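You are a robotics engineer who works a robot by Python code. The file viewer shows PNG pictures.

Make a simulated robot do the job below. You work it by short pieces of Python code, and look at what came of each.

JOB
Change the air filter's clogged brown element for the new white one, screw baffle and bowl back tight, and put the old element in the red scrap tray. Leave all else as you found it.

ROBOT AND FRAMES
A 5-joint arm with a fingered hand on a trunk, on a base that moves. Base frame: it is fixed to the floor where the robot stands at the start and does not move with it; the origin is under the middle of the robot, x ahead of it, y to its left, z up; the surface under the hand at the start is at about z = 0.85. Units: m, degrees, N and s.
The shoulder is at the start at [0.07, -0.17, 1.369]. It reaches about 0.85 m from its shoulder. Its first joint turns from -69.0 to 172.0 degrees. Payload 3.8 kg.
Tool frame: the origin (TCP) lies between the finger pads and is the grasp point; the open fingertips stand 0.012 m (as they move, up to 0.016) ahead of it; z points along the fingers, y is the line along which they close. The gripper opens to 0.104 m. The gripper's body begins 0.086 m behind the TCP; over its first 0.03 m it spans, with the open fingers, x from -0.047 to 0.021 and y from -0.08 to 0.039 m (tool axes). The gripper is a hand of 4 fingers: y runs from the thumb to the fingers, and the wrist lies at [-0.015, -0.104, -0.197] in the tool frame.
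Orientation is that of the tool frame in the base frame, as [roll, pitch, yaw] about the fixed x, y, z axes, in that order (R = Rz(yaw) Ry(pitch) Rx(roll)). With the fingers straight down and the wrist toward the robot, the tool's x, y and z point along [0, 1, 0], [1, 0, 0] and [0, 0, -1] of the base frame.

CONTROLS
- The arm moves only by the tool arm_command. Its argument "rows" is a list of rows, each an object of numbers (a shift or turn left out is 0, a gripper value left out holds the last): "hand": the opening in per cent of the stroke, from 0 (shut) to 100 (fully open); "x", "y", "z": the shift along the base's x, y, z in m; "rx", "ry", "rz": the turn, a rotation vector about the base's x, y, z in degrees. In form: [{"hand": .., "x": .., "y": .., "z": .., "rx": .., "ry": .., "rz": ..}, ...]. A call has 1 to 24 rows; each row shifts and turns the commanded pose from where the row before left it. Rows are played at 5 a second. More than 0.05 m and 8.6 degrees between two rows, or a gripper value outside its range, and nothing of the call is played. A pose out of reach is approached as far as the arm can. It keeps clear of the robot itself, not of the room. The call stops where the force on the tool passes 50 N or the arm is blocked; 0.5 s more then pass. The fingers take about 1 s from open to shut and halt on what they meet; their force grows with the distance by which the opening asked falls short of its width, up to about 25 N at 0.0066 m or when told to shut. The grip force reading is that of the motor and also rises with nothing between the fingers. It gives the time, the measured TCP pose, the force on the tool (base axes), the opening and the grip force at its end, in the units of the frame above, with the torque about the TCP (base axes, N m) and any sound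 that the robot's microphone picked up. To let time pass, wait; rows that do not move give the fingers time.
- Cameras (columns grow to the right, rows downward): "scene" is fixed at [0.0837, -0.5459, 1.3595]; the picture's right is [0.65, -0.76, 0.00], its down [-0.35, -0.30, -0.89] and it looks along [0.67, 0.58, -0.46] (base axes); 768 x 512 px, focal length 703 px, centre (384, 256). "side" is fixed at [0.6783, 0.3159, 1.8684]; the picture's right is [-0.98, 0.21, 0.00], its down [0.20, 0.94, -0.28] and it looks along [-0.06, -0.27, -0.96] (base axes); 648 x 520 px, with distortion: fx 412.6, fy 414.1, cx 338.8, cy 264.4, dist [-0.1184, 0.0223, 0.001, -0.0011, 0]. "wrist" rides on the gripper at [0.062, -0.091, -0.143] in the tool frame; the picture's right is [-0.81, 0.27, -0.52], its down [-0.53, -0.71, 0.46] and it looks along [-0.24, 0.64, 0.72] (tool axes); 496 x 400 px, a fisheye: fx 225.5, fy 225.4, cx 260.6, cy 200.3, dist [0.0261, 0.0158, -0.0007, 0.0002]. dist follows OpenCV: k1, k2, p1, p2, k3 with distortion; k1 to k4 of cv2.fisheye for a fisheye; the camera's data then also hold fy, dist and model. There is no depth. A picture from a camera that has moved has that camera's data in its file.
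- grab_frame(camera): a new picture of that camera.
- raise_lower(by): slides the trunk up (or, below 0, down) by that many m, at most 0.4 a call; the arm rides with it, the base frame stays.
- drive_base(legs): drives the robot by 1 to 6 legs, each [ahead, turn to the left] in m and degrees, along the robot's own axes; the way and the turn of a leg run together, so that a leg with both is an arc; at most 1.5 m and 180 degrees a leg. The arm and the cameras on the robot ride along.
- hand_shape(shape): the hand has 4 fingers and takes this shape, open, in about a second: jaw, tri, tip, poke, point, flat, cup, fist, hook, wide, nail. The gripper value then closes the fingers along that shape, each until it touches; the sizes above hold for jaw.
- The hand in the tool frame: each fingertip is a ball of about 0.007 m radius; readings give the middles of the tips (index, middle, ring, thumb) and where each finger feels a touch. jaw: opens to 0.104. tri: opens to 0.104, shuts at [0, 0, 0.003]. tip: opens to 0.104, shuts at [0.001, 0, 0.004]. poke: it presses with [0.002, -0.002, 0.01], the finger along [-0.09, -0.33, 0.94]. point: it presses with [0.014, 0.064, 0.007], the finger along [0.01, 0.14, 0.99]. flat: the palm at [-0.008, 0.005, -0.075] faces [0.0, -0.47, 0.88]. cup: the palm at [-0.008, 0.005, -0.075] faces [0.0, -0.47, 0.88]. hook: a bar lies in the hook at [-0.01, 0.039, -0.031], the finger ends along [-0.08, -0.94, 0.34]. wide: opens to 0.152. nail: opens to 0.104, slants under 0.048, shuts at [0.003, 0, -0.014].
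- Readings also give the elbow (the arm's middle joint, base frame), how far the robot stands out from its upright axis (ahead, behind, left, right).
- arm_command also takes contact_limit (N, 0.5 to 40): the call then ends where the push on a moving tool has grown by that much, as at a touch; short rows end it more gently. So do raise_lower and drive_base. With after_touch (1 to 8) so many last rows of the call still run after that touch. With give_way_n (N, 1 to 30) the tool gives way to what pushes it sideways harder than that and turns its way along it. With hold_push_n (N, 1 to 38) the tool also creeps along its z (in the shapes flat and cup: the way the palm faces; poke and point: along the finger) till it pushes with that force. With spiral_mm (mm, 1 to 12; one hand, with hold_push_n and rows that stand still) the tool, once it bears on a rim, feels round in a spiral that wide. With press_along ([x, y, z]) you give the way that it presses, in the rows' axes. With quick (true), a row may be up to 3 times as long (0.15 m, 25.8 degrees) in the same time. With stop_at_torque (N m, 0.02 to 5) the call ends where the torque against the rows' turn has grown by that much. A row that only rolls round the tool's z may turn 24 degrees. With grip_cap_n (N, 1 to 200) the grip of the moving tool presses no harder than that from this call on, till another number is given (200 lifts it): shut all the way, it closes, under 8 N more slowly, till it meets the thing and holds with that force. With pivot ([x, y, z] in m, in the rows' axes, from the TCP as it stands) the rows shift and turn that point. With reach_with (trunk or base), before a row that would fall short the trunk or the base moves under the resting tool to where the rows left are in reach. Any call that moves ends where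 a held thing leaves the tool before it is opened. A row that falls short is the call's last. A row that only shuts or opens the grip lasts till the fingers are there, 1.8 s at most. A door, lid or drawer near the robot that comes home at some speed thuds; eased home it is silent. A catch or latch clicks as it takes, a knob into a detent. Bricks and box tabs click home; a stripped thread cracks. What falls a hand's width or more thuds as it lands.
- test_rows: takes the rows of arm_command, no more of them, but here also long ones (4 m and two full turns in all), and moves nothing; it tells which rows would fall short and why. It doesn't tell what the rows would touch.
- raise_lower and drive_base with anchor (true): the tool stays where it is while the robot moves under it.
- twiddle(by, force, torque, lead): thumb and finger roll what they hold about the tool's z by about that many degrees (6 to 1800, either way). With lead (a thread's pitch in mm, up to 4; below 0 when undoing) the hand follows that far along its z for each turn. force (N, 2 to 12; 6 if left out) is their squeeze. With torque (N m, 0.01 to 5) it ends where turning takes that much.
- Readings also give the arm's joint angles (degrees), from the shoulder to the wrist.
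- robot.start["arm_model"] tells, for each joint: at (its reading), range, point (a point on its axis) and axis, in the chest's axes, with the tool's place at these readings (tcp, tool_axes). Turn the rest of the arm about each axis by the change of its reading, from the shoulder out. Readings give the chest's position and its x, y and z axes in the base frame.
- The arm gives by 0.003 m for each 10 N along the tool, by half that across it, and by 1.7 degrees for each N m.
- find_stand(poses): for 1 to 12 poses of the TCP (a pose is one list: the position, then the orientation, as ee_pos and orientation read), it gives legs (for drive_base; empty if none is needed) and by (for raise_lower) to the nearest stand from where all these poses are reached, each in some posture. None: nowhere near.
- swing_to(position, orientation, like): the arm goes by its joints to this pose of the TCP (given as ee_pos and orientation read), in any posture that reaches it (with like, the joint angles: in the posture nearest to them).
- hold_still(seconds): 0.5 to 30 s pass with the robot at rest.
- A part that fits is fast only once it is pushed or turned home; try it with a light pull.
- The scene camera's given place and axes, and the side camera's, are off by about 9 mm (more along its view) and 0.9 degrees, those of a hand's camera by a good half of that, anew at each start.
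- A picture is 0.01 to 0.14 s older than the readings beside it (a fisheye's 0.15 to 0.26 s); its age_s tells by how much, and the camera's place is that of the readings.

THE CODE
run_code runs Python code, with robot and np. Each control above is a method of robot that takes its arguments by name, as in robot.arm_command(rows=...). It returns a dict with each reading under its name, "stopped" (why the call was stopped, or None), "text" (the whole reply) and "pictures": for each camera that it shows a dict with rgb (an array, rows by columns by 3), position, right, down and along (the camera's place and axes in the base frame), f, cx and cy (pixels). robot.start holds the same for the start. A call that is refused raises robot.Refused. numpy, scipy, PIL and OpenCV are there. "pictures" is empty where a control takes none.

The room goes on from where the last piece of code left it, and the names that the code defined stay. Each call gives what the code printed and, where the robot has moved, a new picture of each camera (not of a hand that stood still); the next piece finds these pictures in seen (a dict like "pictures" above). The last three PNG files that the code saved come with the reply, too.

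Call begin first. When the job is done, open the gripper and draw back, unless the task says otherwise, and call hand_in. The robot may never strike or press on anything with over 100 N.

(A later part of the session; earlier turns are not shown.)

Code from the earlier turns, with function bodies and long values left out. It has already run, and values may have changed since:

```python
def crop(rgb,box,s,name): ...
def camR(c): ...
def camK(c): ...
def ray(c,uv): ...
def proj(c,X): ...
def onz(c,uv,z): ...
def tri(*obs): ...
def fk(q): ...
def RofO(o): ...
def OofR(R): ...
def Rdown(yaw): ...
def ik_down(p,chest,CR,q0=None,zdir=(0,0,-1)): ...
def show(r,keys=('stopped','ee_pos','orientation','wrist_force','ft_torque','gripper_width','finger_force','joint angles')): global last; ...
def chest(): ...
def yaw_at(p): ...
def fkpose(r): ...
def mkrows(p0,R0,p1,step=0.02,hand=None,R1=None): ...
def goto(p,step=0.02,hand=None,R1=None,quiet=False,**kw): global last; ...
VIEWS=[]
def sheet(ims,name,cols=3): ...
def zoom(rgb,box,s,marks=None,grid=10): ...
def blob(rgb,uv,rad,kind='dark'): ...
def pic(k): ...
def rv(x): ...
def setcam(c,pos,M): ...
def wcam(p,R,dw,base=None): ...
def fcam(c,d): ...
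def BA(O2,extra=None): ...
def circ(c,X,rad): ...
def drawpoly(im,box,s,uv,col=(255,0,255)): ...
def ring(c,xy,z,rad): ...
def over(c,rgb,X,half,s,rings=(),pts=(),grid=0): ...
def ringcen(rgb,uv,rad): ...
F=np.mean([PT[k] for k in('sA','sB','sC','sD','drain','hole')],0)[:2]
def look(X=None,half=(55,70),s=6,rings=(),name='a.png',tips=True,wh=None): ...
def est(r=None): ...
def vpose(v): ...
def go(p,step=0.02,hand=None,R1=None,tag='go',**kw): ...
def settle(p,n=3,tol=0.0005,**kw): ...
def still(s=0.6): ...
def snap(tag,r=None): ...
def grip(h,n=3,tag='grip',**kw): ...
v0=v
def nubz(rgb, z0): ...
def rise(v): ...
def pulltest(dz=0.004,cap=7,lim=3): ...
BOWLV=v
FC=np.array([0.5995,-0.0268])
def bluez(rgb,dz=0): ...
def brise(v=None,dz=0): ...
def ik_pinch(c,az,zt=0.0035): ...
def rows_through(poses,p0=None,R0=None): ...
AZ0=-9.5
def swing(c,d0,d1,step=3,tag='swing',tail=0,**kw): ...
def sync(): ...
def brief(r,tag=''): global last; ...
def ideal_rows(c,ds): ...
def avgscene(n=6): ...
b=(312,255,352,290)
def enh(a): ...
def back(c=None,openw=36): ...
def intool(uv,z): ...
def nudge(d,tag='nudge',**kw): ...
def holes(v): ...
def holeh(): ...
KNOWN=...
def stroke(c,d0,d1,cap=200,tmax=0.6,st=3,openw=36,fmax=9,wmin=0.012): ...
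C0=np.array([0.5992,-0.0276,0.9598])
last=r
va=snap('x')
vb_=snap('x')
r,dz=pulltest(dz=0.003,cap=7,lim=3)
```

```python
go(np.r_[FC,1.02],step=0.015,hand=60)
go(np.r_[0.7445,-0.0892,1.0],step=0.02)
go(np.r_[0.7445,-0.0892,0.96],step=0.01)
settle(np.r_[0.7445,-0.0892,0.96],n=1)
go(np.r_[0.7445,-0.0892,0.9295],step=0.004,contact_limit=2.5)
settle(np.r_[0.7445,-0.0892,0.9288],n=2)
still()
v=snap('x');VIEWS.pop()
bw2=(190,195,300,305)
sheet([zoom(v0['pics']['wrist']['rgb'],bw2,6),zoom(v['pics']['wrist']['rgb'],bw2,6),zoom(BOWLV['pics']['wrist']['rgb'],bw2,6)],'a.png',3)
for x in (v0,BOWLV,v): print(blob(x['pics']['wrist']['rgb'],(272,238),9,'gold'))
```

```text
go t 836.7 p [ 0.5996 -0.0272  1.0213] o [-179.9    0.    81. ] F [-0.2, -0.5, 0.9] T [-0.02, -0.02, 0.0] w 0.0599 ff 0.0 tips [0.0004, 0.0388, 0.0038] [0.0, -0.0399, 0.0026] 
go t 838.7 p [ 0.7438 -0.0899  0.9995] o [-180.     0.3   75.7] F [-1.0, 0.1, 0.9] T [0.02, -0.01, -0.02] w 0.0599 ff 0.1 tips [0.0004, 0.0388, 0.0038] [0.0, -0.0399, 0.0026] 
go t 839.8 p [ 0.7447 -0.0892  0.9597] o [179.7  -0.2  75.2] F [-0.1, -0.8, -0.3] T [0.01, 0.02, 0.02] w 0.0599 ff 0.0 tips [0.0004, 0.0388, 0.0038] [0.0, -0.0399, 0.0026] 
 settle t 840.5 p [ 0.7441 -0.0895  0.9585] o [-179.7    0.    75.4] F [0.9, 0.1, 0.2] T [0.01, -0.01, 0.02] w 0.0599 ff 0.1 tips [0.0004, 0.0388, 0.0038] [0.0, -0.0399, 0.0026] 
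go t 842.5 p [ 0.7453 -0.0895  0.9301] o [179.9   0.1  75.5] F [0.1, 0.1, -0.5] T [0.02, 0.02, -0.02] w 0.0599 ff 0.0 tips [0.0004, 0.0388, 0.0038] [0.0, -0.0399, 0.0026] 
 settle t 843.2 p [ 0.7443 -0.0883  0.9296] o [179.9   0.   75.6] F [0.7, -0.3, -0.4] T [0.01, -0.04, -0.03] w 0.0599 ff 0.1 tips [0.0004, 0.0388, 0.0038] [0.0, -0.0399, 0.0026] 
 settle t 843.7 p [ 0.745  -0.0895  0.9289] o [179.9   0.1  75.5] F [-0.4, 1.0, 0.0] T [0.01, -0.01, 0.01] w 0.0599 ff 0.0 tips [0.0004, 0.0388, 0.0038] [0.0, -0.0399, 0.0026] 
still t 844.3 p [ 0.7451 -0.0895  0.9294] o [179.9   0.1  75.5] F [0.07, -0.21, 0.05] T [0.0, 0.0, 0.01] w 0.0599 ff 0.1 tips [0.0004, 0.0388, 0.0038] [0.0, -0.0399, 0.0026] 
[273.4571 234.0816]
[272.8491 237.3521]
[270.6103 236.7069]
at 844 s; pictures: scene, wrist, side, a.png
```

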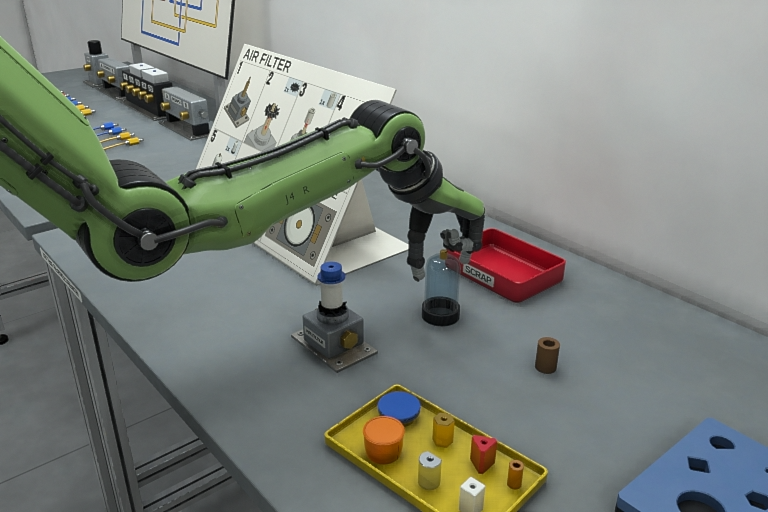

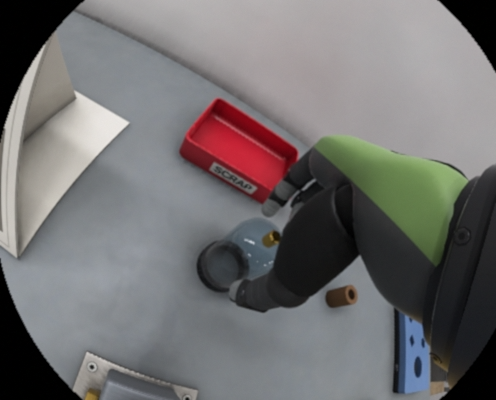

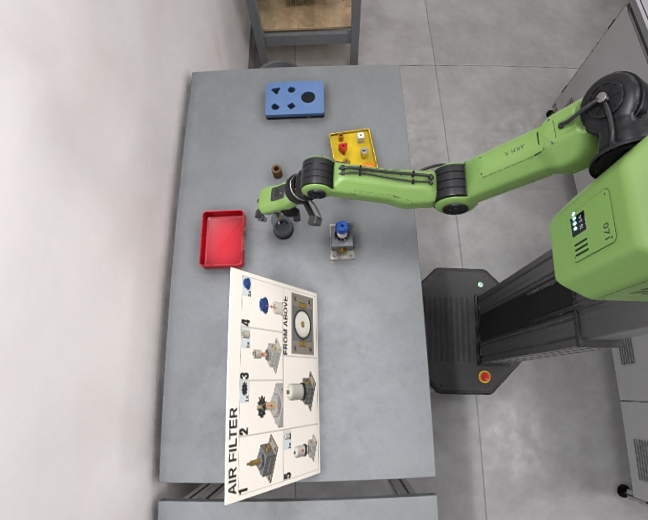

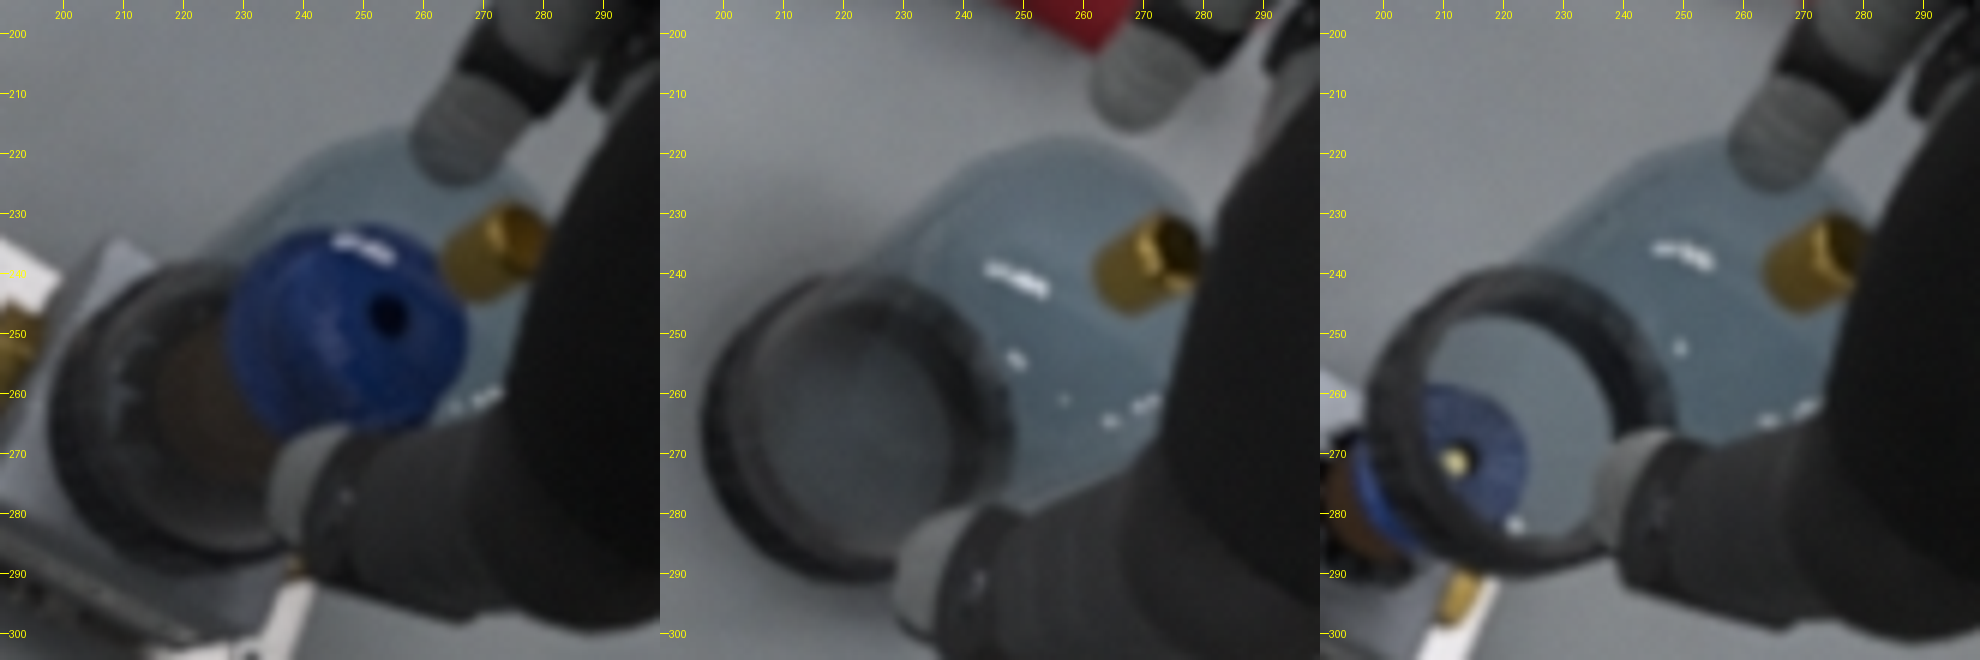

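```python
R=est()[1];nudge(R@np.array([0.0002,-0.001,0.001]))
grip(50,n=1)
grip(0,grip_cap_n=7)
p=est()[0]
go(np.r_[p[:2],0.96],step=0.005)
go(np.r_[p[:2],1.062],step=0.012)
go(np.r_[0.6003,-0.0272,1.062],step=0.012)
settle(np.r_[0.6003,-0.0272,1.055],n=2)
still()
p=est()[0]
v=look(np.r_[F,0.99],half=(45,70),s=6.5,rings=[(F,p[2]-0.077,.0255),(F,p[2]-0.061,.0255),(F,p[2]+0.0225,.0045)])
```

```text
nudge t 845.0 p [ 0.7439 -0.0891  0.9279] o [179.9   0.1  75.5] F [0.37, 0.28, -0.05] T [0.0, 0.02, -0.01] w 0.0599 ff 0.1 tips [0.0004, 0.0388, 0.0038] [0.0, -0.0399, 0.0026] 
grip t 845.9 p [ 0.744  -0.0891  0.9279] o [179.9   0.1  75.5] F [0.26, 0.02, 0.16] T [0.0, 0.01, -0.03] w 0.0525 ff 0.1 tips [0.0001, 0.0334, 0.0039] [0.0, -0.0339, 0.0023] 
grip t 847.8 p [ 0.744  -0.0891  0.9279] o [179.9   0.1  75.5] F [-0.07, 0.05, 0.15] T [0.02, -0.02, 0.01] w 0.0404 ff 7.0 tips [-0.0009, 0.0269, 0.0048] [0.0001, -0.0279, 0.0031] 
     >> touch: [[0.0002, 0.0219, 0.0042], -, -, [-0.0003, -0.023, 0.0024]]
go t 849.6 p [ 0.7431 -0.0888  0.9604] o [179.9  -0.2  75.3] F [0.1, -0.6, -1.0] T [-0.01, -0.01, 0.0] w 0.0404 ff 7.1 tips [-0.0009, 0.0269, 0.0048] [0.0001, -0.0279, 0.0031] 
     >> touch: [[-0.0001, 0.0219, 0.004], -, -, [0.0002, -0.0232, 0.0033]]
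go t 851.9 p [ 0.7457 -0.0892  1.0621] o [179.9  -0.2  75.3] F [0.1, 0.0, -0.3] T [-0.03, 0.0, -0.01] w 0.0404 ff 7.1 tips [-0.0009, 0.0269, 0.0048] [0.0001, -0.0279, 0.0031] 
     >> touch: [[0.0001, 0.0219, 0.004], -, -, [-0.0007, -0.0234, 0.0031]]
go t 855.2 p [ 0.599  -0.0275  1.0614] o [-179.9    0.1   81.4] F [0.0, 0.5, -0.5] T [0.02, -0.03, 0.02] w 0.0404 ff 7.1 tips [-0.0009, 0.0269, 0.0048] [0.0001, -0.0279, 0.0031] 
     >> touch: [[-0.0002, 0.0215, 0.0038], -, -, [0.0009, -0.0228, 0.0031]]
 settle t 855.6 p [ 0.6003 -0.0269  1.055 ] o [-179.8    0.1   81.4] F [0.4, 0.1, -0.2] T [0.01, 0.02, 0.03] w 0.0404 ff 7.4 tips [-0.0009, 0.0269, 0.0048] [0.0001, -0.0279, 0.0031] 
     >> touch: [[-0.0001, 0.0221, 0.0045], -, -, [0.0002, -0.0235, 0.0044]]
still t 856.2 p [ 0.6002 -0.0275  1.0554] o [-179.9    0.1   81.4] F [-0.14, 0.3, -0.47] T [-0.04, 0.02, 0.02] w 0.0404 ff 6.7 tips [-0.0009, 0.0269, 0.0048] [0.0001, -0.0279, 0.0031] 
     >> touch: [[0.001, 0.0219, 0.0044], -, -, [0.0002, -0.0228, 0.0032]]
at 856 s; pictures: scene, wrist, side, a.png
```

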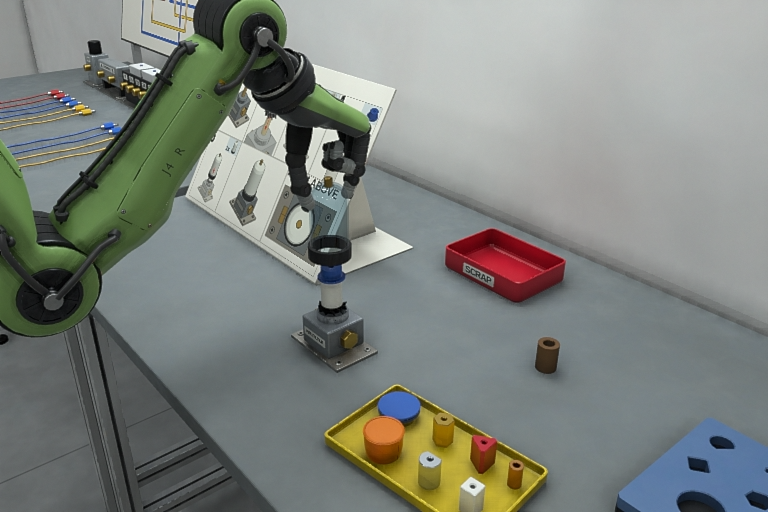

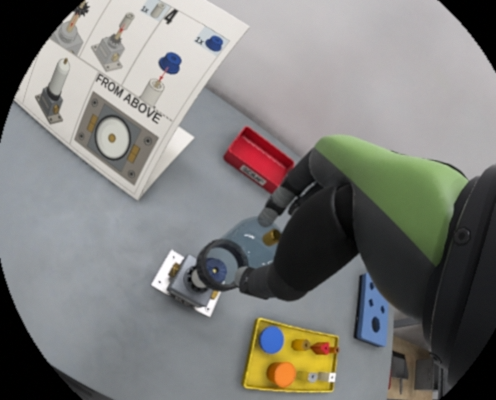

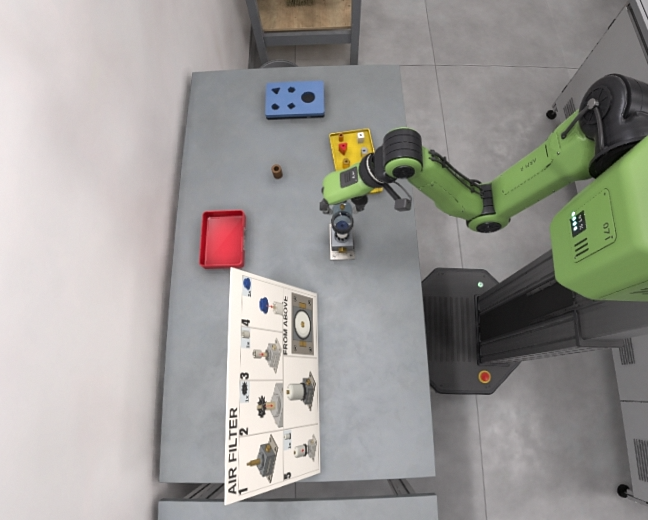

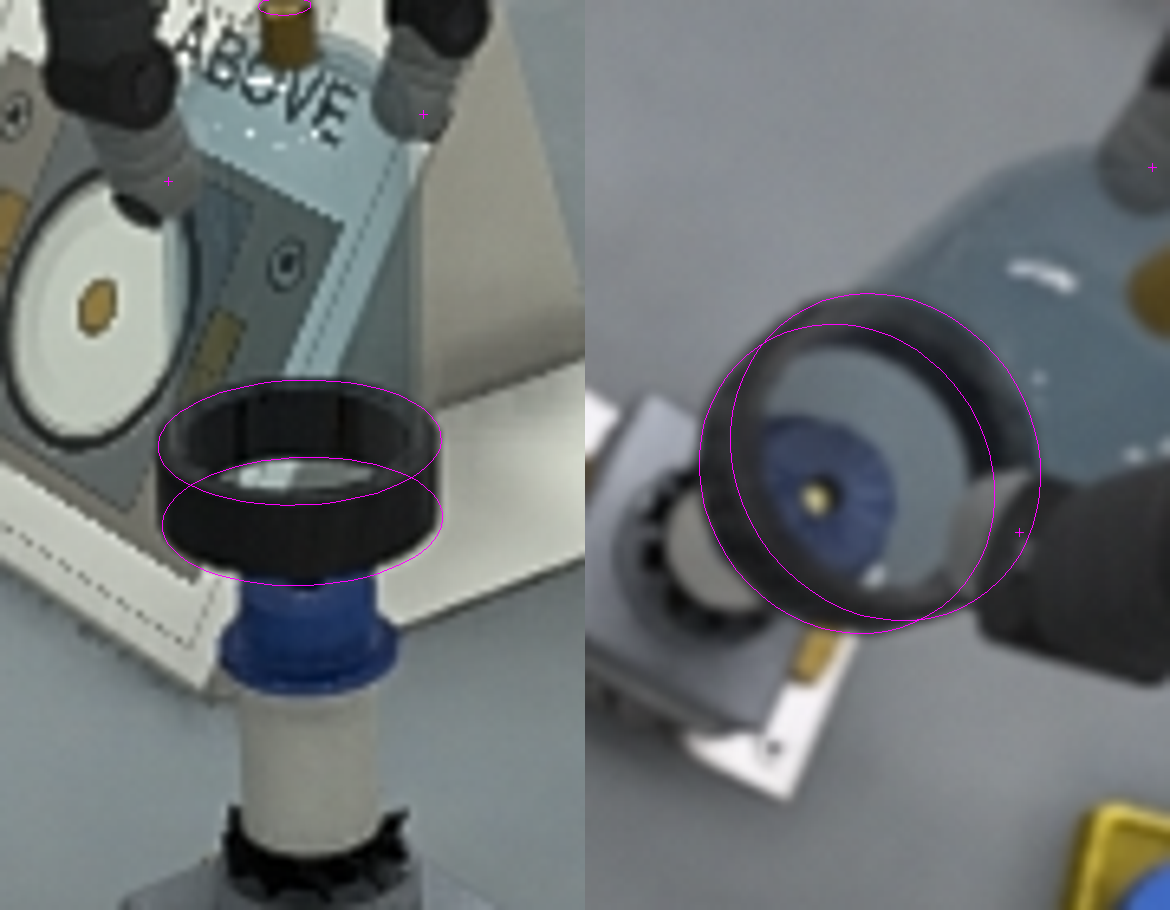

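```python
BX2=np.array([0.6007,-0.0274])
r=go(np.r_[BX2,1.02],step=0.003,contact_limit=2.5)
if not r['stopped']: r=go(np.r_[BX2,0.996],step=0.003,contact_limit=2.5)
still();p=est()[0]
v=look(np.r_[F,0.95],half=(45,65),s=7,rings=[(F,p[2]-0.0765,.0255),(F,p[2]-0.061,.0255),(F,p[2]+0.0225,.0045)])
```

```text
go t 858.9 p [ 0.6004 -0.027   1.0191] o [-179.8   -0.1   81. ] F [-0.1, 0.2, -0.1] T [0.0, -0.02, 0.03] w 0.0404 ff 6.9 tips [-0.0009, 0.0269, 0.0048] [0.0001, -0.0279, 0.0031] 
     >> touch: [[0.0002, 0.022, 0.0037], -, -, [-0.0002, -0.023, 0.003]]
go t 860.8 p [ 0.5998 -0.0267  0.9956] o [179.9   0.1  80.9] F [0.6, 0.3, -0.2] T [0.0, -0.01, -0.01] w 0.0399 ff 6.8 tips [-0.0009, 0.0269, 0.0048] [0.0012, -0.0274, 0.0029] 
     >> touch: [[0.0001, 0.0218, 0.0039], -, -, [0.0015, -0.0227, 0.0032]]
still t 861.4 p [ 0.5998 -0.0268  0.9961] o [179.8   0.1  80.9] F [0.09, -0.04, -0.61] T [-0.04, -0.03, 0.02] w 0.0399 ff 7.3 tips [-0.0009, 0.0269, 0.0048] [0.0012, -0.0274, 0.0029] 
     >> touch: [[-0.0003, 0.0216, 0.0041], -, -, [0.0007, -0.023, 0.003]]
at 861 s; pictures: scene, wrist, side, a.png
```

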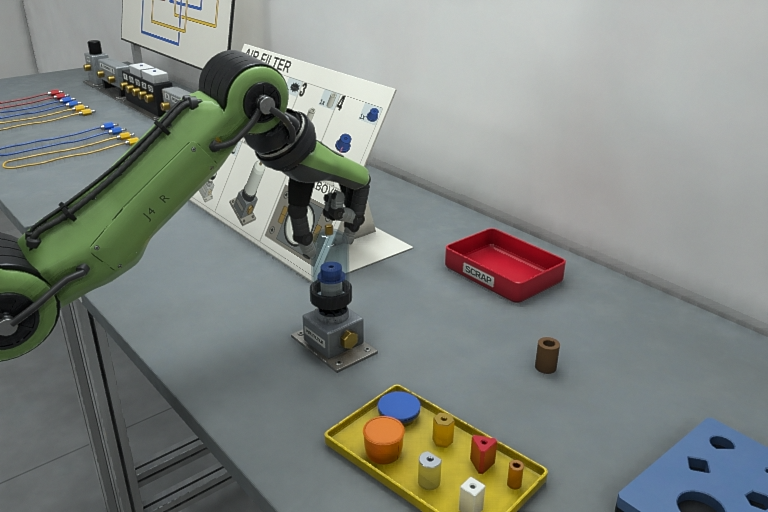

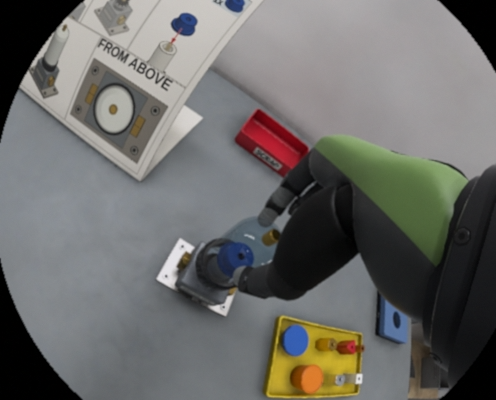

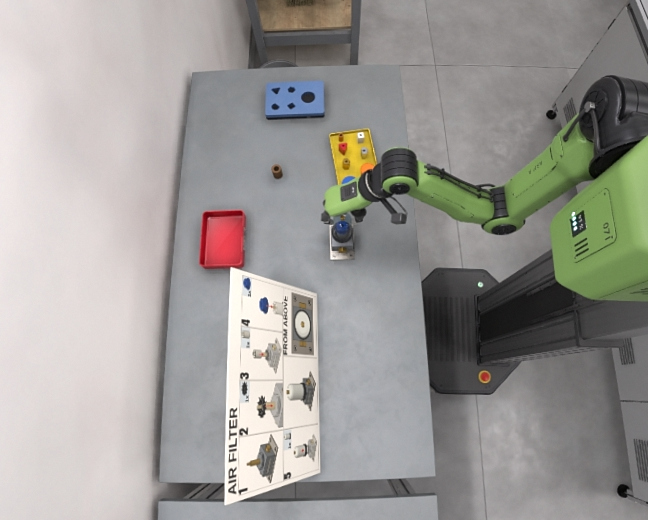

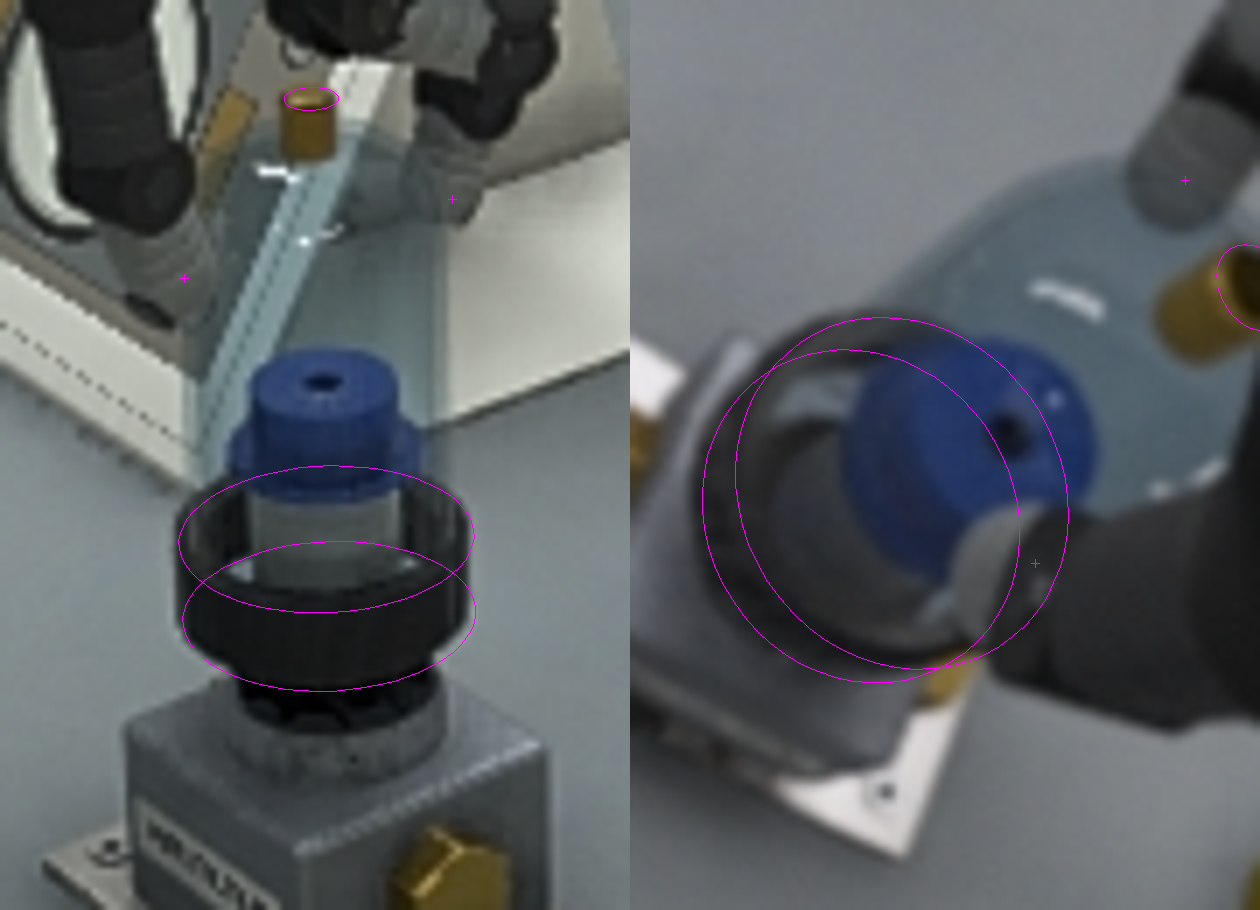

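```python
nudge([0.0006,-0.0013,0])
r=brief(robot.arm_command(rows=[dict(z=-0.001)]*10+[{},{}],contact_limit=2.5),'down')
p=est()[0]
v=look(np.r_[F,0.95],half=(45,65),s=7,rings=[(F,p[2]-0.0765,.0255),(F,p[2]-0.061,.0255),(F,p[2]+0.0225,.0045)],name='b.png')
if not r['stopped']: r=brief(robot.arm_command(rows=[dict(z=-0.0008)]*16,contact_limit=2.5),'down')
still();p=est()[0]
v=look(np.r_[F,0.95],half=(45,65),s=7,rings=[(F,p[2]-0.0765,.0255),(F,p[2]-0.061,.0255),(F,p[2]+0.0225,.0045)]);print(rise(v))
```

```text
nudge t 862.2 p [ 0.5998 -0.0281  0.9956] o [179.9   0.2  80.9] F [0.15, -0.23, -0.49] T [-0.02, 0.0, -0.02] w 0.0401 ff 6.5 tips [0.0001, 0.0261, 0.004] [-0.0007, -0.0293, 0.0036] 
     >> touch: [[0.0, 0.022, 0.0039], -, -, [0.0001, -0.0232, 0.0033]]
down t 864.8 p [ 0.601 -0.028  0.986] o [179.9   0.2  80.9] F [-0.06, -0.01, -0.69] T [0.04, 0.01, -0.01] w 0.0398 ff 6.7 tips [0.0001, 0.0261, 0.004] [0.0005, -0.0292, 0.0032] 
     >> touch: [[-0.0001, 0.0221, 0.004], -, -, [0.0005, -0.0227, 0.0031]]
down t 868.0 p [ 0.6013 -0.0279  0.9769] o [179.9   0.2  80.8] F [-1.0, -0.1, 0.4] T [-0.01, -0.01, 0.0] w 0.0402 ff 6.9 tips [0.0001, 0.0261, 0.004] [-0.0003, -0.03, 0.003] STOP stopped in row 14: the force on the tool changed by as much as was asked; the commanded pose now lies on the row's line, as far along as the tool got
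     >> touch: [[-0.0003, 0.0214, 0.0036], -, -, [-0.0007, -0.0239, 0.0033]]
still t 868.6 p [ 0.6014 -0.0279  0.9769] o [179.9   0.2  80.8] F [-1.57, -0.87, -0.14] T [0.02, 0.04, -0.02] w 0.0402 ff 7.3 tips [0.0001, 0.0261, 0.004] [-0.0003, -0.03, 0.003] 
     >> touch: [[-0.0004, 0.0204, 0.0038], -, -, [0.0005, -0.0241, 0.0033]]
(np.float64(4.32), np.float64(-0.16))
at 869 s; pictures: scene, wrist, side, b.png, a.png
```

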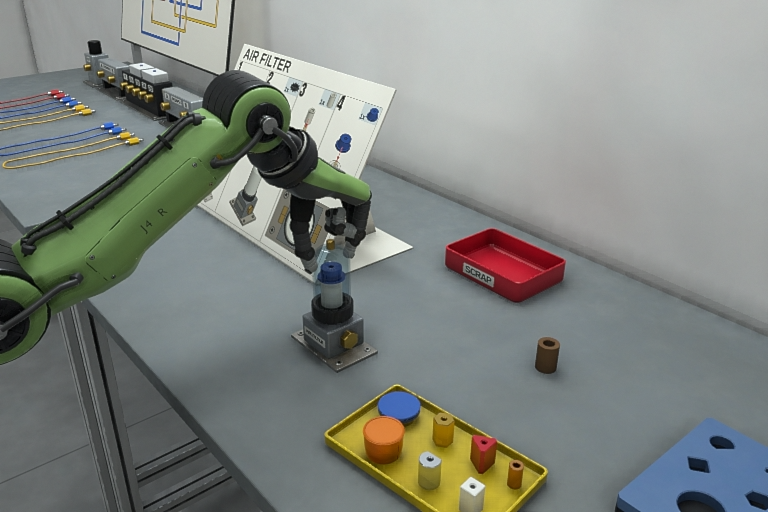

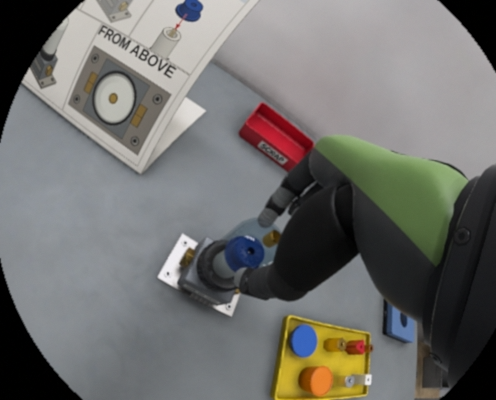

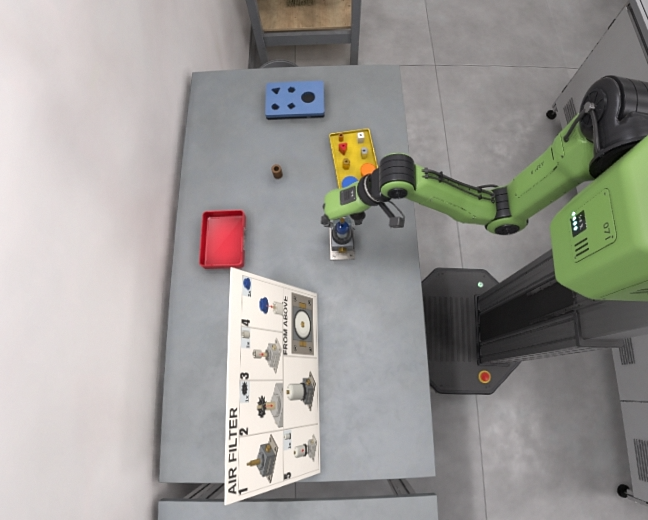

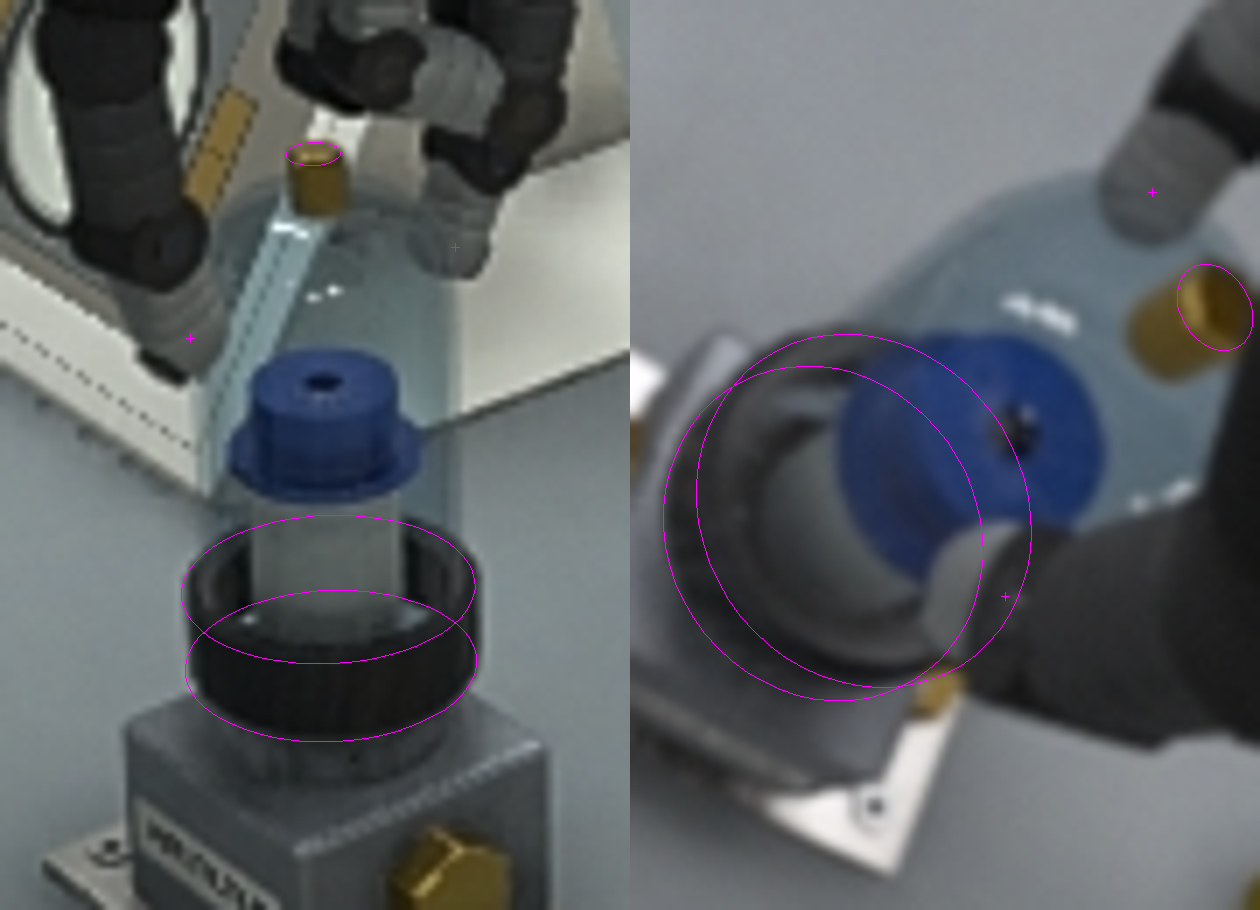

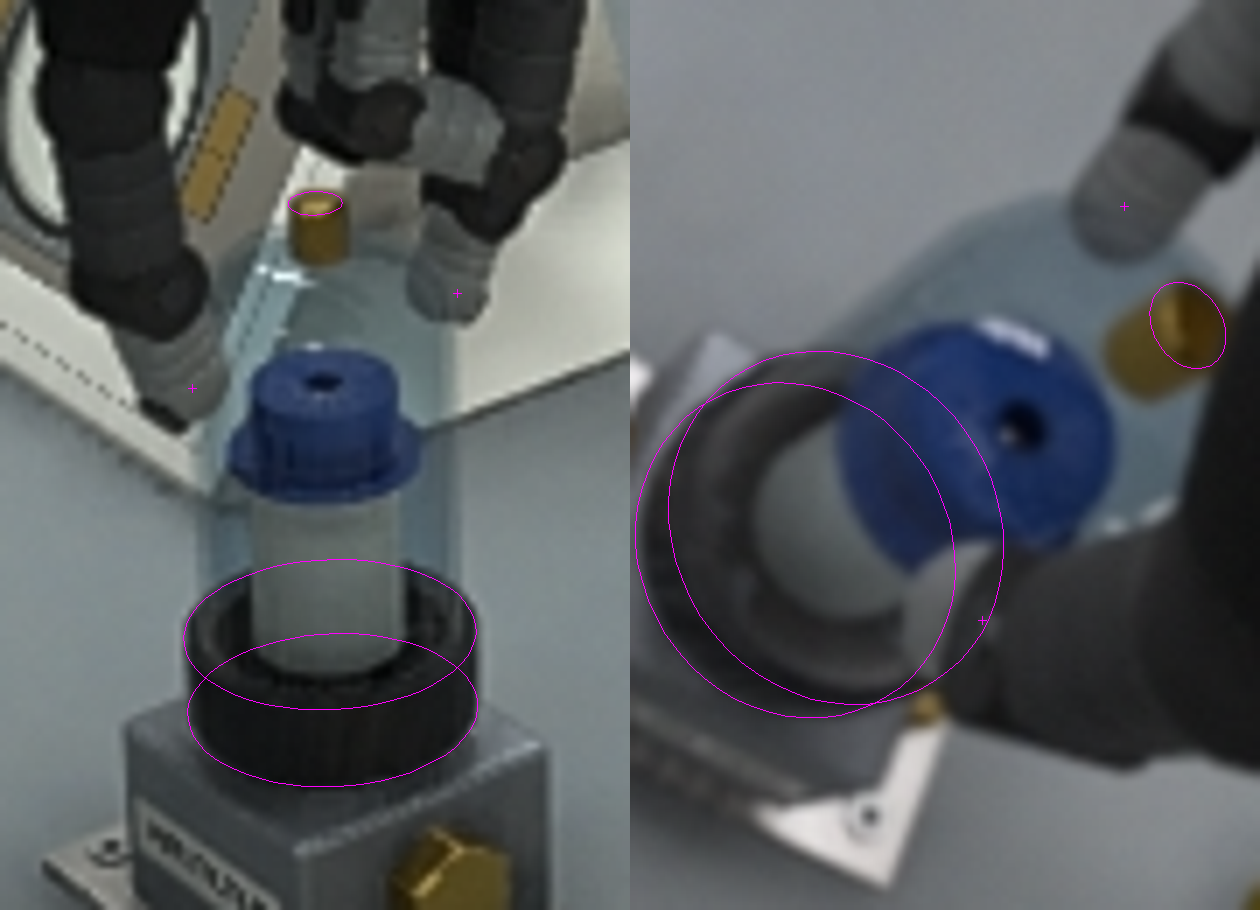

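```python
nudge([-0.0012,0.0,-0.0003])
WT2=0
for i in range(3):
    r=brief(robot.twiddle(by=180,force=5),'screw');WT2+=r['fingers rolled']
    v=snap('x');VIEWS.pop();h=rise(v);print('WT2',WT2,h)
    if r['stopped']: break
    grip(50,n=1,tag='  open')
    go(np.r_[0.5996,-0.0271,0.9728+h[0]/1000],tag='follow')
v=look(np.r_[F,0.94],half=(45,60),s=7)
```

```text
nudge t 869.3 p [ 0.6009 -0.0279  0.9768] o [179.9   0.3  80.9] F [-0.98, -0.48, -0.26] T [-0.02, -0.01, -0.03] w 0.0402 ff 6.9 tips [0.0001, 0.0261, 0.004] [-0.0003, -0.03, 0.003] 
     >> touch: [[0.0004, 0.0208, 0.0036], -, -, [-0.0001, -0.0248, 0.0029]]
screw t 882.0 p [ 0.6009 -0.0278  0.9769] o [179.8   0.3  80.9] F [-0.8, -0.6, 1.2] T [0.03, 0.0, -0.02] w 0.0445 ff 0.1 tips [0.0088, 0.0293, 0.0037] [-0.0106, -0.031, 0.0031] 
     >> fingers rolled: 178.0
     >> strokes: 6
WT2 178.0 (np.float64(3.22), np.float64(-0.06))
  open t 882.6 p [ 0.6009 -0.0278  0.9769] o [179.9   0.3  80.9] F [-0.07, 0.11, -0.07] T [-0.03, -0.02, 0.0] w 0.0517 ff 0.0 tips [-0.0004, 0.0331, 0.0035] [0.0006, -0.0339, 0.0026] 
follow t 883.1 p [ 0.5992 -0.0261  0.9759] o [-179.8   -0.2   80.4] F [-0.1, -0.1, -0.9] T [-0.02, -0.01, 0.0] w 0.0514 ff 0.1 tips [-0.0004, 0.0331, 0.0035] [0.0006, -0.0339, 0.0026] 
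screw t 898.1 p [ 0.5987 -0.026   0.9756] o [-179.9   -0.2   80.4] F [0.53, -0.01, -0.21] T [0.03, 0.02, 0.03] w 0.046 ff 0.0 tips [0.0103, 0.031, 0.0033] [-0.0097, -0.0291, 0.003] 
     >> fingers rolled: 178.0
     >> strokes: 6
WT2 356.0 (np.float64(2.47), np.float64(0.03))
  open t 898.8 p [ 0.5987 -0.026   0.9757] o [-179.9   -0.1   80.4] F [0.08, -0.07, -0.44] T [0.01, 0.0, -0.02] w 0.051 ff 0.0 tips [-0.0001, 0.0322, 0.0044] [-0.0006, -0.0341, 0.0029] 
follow t 899.4 p [ 0.6001 -0.0277  0.9761] o [179.7   0.1  80.5] F [0.7, 0.3, -0.5] T [0.03, 0.0, 0.01] w 0.051 ff 0.0 tips [-0.0001, 0.0322, 0.0044] [-0.0006, -0.0341, 0.0029] 
screw t 914.0 p [ 0.6002 -0.0281  0.976 ] o [179.8   0.   80.4] F [0.1, 0.08, -0.1] T [-0.02, -0.01, -0.02] w 0.0414 ff 0.0 tips [0.0095, 0.0294, 0.0032] [-0.0103, -0.0313, 0.0041] 
     >> fingers rolled: 178.0
     >> strokes: 6
WT2 534.0 (np.float64(1.33), np.float64(-0.02))
  open t 914.8 p [ 0.6002 -0.0282  0.976 ] o [179.9   0.   80.4] F [-0.29, -0.19, -0.07] T [0.01, 0.01, -0.04] w 0.0513 ff 0.1 tips [0.0001, 0.0331, 0.0047] [-0.0008, -0.0325, 0.0028] 
follow t 915.2 p [ 0.5996 -0.0272  0.9745] o [179.8   0.   80.5] F [0.1, 0.2, -0.2] T [-0.02, -0.02, 0.01] w 0.0513 ff 0.0 tips [0.0001, 0.0331, 0.0047] [-0.0008, -0.0325, 0.0028]
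at 915 s; pictures: scene, wrist, side, a.png
```

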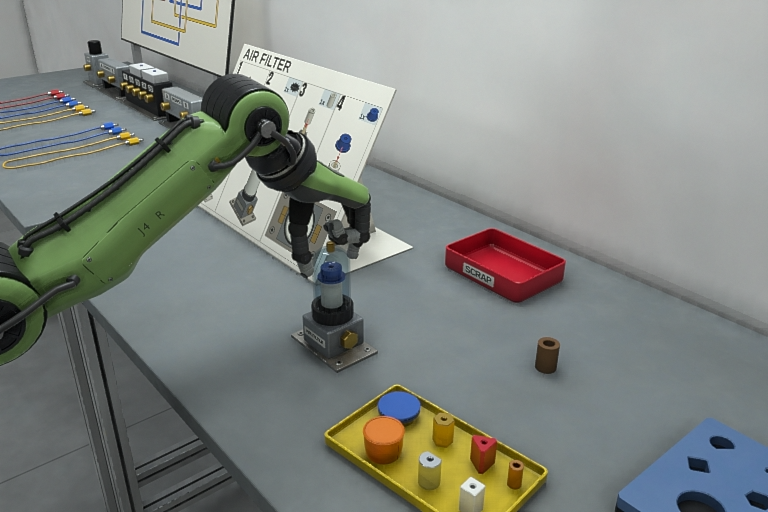

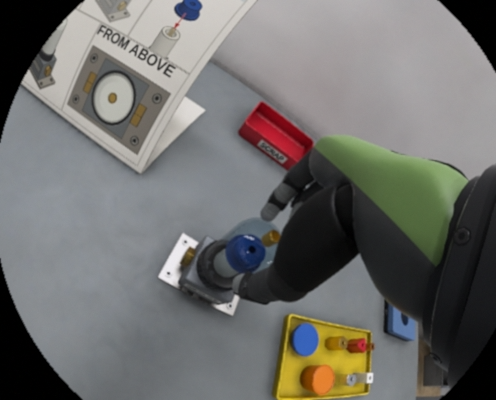

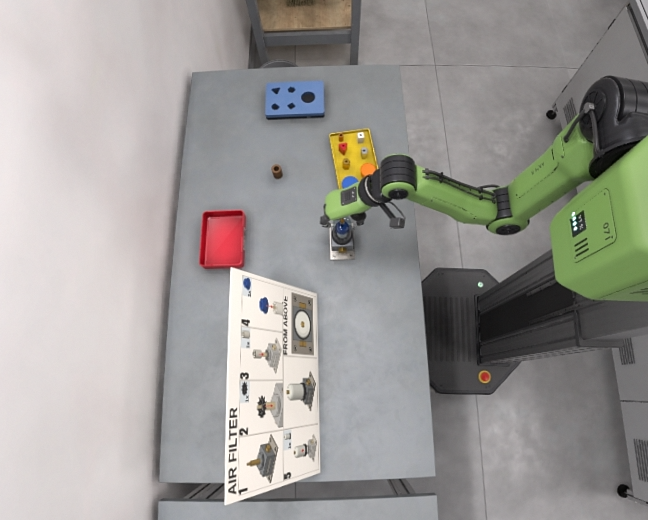

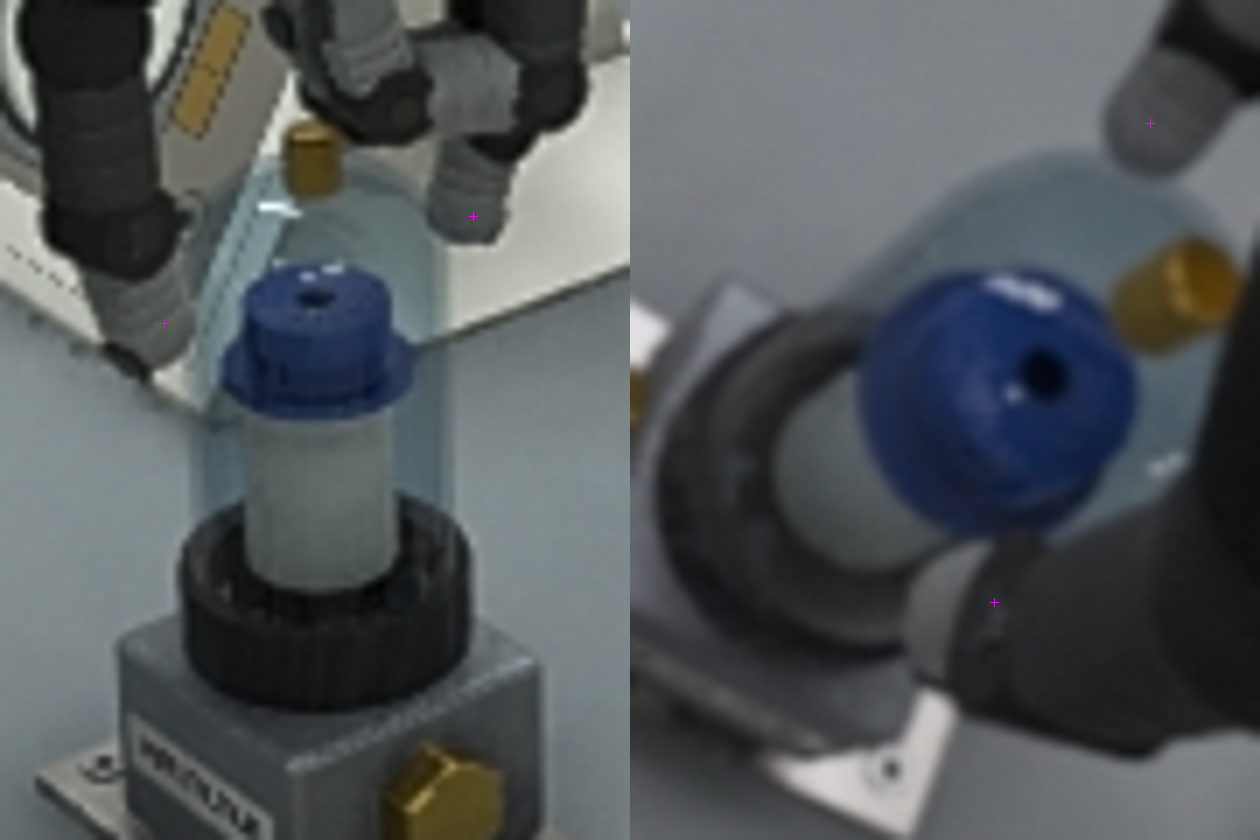

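```python
for i in range(3):
    r=brief(robot.twiddle(by=120,force=6),'screw');WT2+=r['fingers rolled']
    grip(50,n=1,tag='  open')
    v=snap('x');VIEWS.pop();h=rise(v);print('WT2',WT2,h)
    go(np.r_[0.5996,-0.0271,0.9728+max(0,h[0])/1000],tag='follow')
    if r['stopped']: break
v=look(np.r_[F,0.94],half=(45,60),s=7)
```

```text
screw t 926.4 p [ 0.5997 -0.0271  0.9746] o [179.8  -0.   80.5] F [0.22, -0.07, -0.03] T [0.01, 0.01, 0.03] w 0.0486 ff 0.0 tips [0.0068, 0.0315, 0.0034] [-0.0061, -0.0319, 0.0033] 
     >> fingers rolled: 117.0
     >> strokes: 4
  open t 926.9 p [ 0.5997 -0.0272  0.9745] o [179.8   0.   80.5] F [0.07, -0.1, 0.39] T [0.02, 0.0, 0.0] w 0.0514 ff 0.1 tips [-0.0007, 0.034, 0.0043] [-0.0003, -0.0338, 0.0031] 
WT2 651.0 (np.float64(1.15), np.float64(0.2))
follow t 927.4 p [ 0.5995 -0.0271  0.9724] o [179.9   0.   80.5] F [-0.4, -0.7, 0.2] T [-0.02, 0.03, -0.01] w 0.0513 ff 0.1 tips [-0.0007, 0.034, 0.0043] [-0.0003, -0.0338, 0.0031] 
screw t 938.6 p [ 0.5992 -0.027   0.9727] o [179.9   0.   80.5] F [0.06, -0.03, 0.03] T [0.01, -0.03, 0.0] w 0.0474 ff 0.0 tips [0.0056, 0.0323, 0.0034] [-0.0062, -0.0322, 0.0033] 
     >> fingers rolled: 118.0
     >> strokes: 4
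  open t 939.1 p [ 0.5992 -0.027   0.9728] o [179.9   0.   80.5] F [-0.25, 0.12, -0.58] T [-0.01, -0.01, -0.02] w 0.0517 ff 0.1 tips [0.0001, 0.0335, 0.0047] [-0.0002, -0.0343, 0.0034] 
WT2 769.0 (np.float64(0.45), np.float64(0.07))
follow t 939.9 p [ 0.6    -0.0271  0.9732] o [-179.7   -0.    80.5] F [0.0, -0.6, -0.5] T [0.0, 0.0, -0.02] w 0.0517 ff 0.1 tips [0.0001, 0.0335, 0.0047] [-0.0002, -0.0343, 0.0034] 
screw t 947.0 p [ 0.6006 -0.0274  0.9739] o [-179.7   -0.1   80.5] F [0.49, 0.36, -0.12] T [0.0, 0.02, -0.01] w 0.0499 ff 0.0 tips [-0.0013, 0.0322, 0.0031] [0.0025, -0.0338, 0.0027] STOP it turns too hard, or the strokes slip, at about 0.43 N m
     >> fingers rolled: 57.0
     >> strokes: 2
  open t 947.5 p [ 0.6005 -0.0278  0.9738] o [-179.7   -0.    80.5] F [0.33, 0.19, -0.12] T [0.0, -0.02, 0.0] w 0.0517 ff 0.1 tips [-0.0001, 0.0334, 0.0045] [0.0, -0.0344, 0.0029] 
WT2 826.0 (np.float64(0.06), np.float64(0.06))
follow t 948.2 p [ 0.5988 -0.0272  0.9735] o [179.9   0.1  80.7] F [-0.4, -0.7, 0.2] T [0.02, 0.0, -0.01] w 0.0517 ff 0.0 tips [-0.0001, 0.0334, 0.0045] [0.0, -0.0344, 0.0029]
at 948 s; pictures: scene, wrist, side, a.png
```

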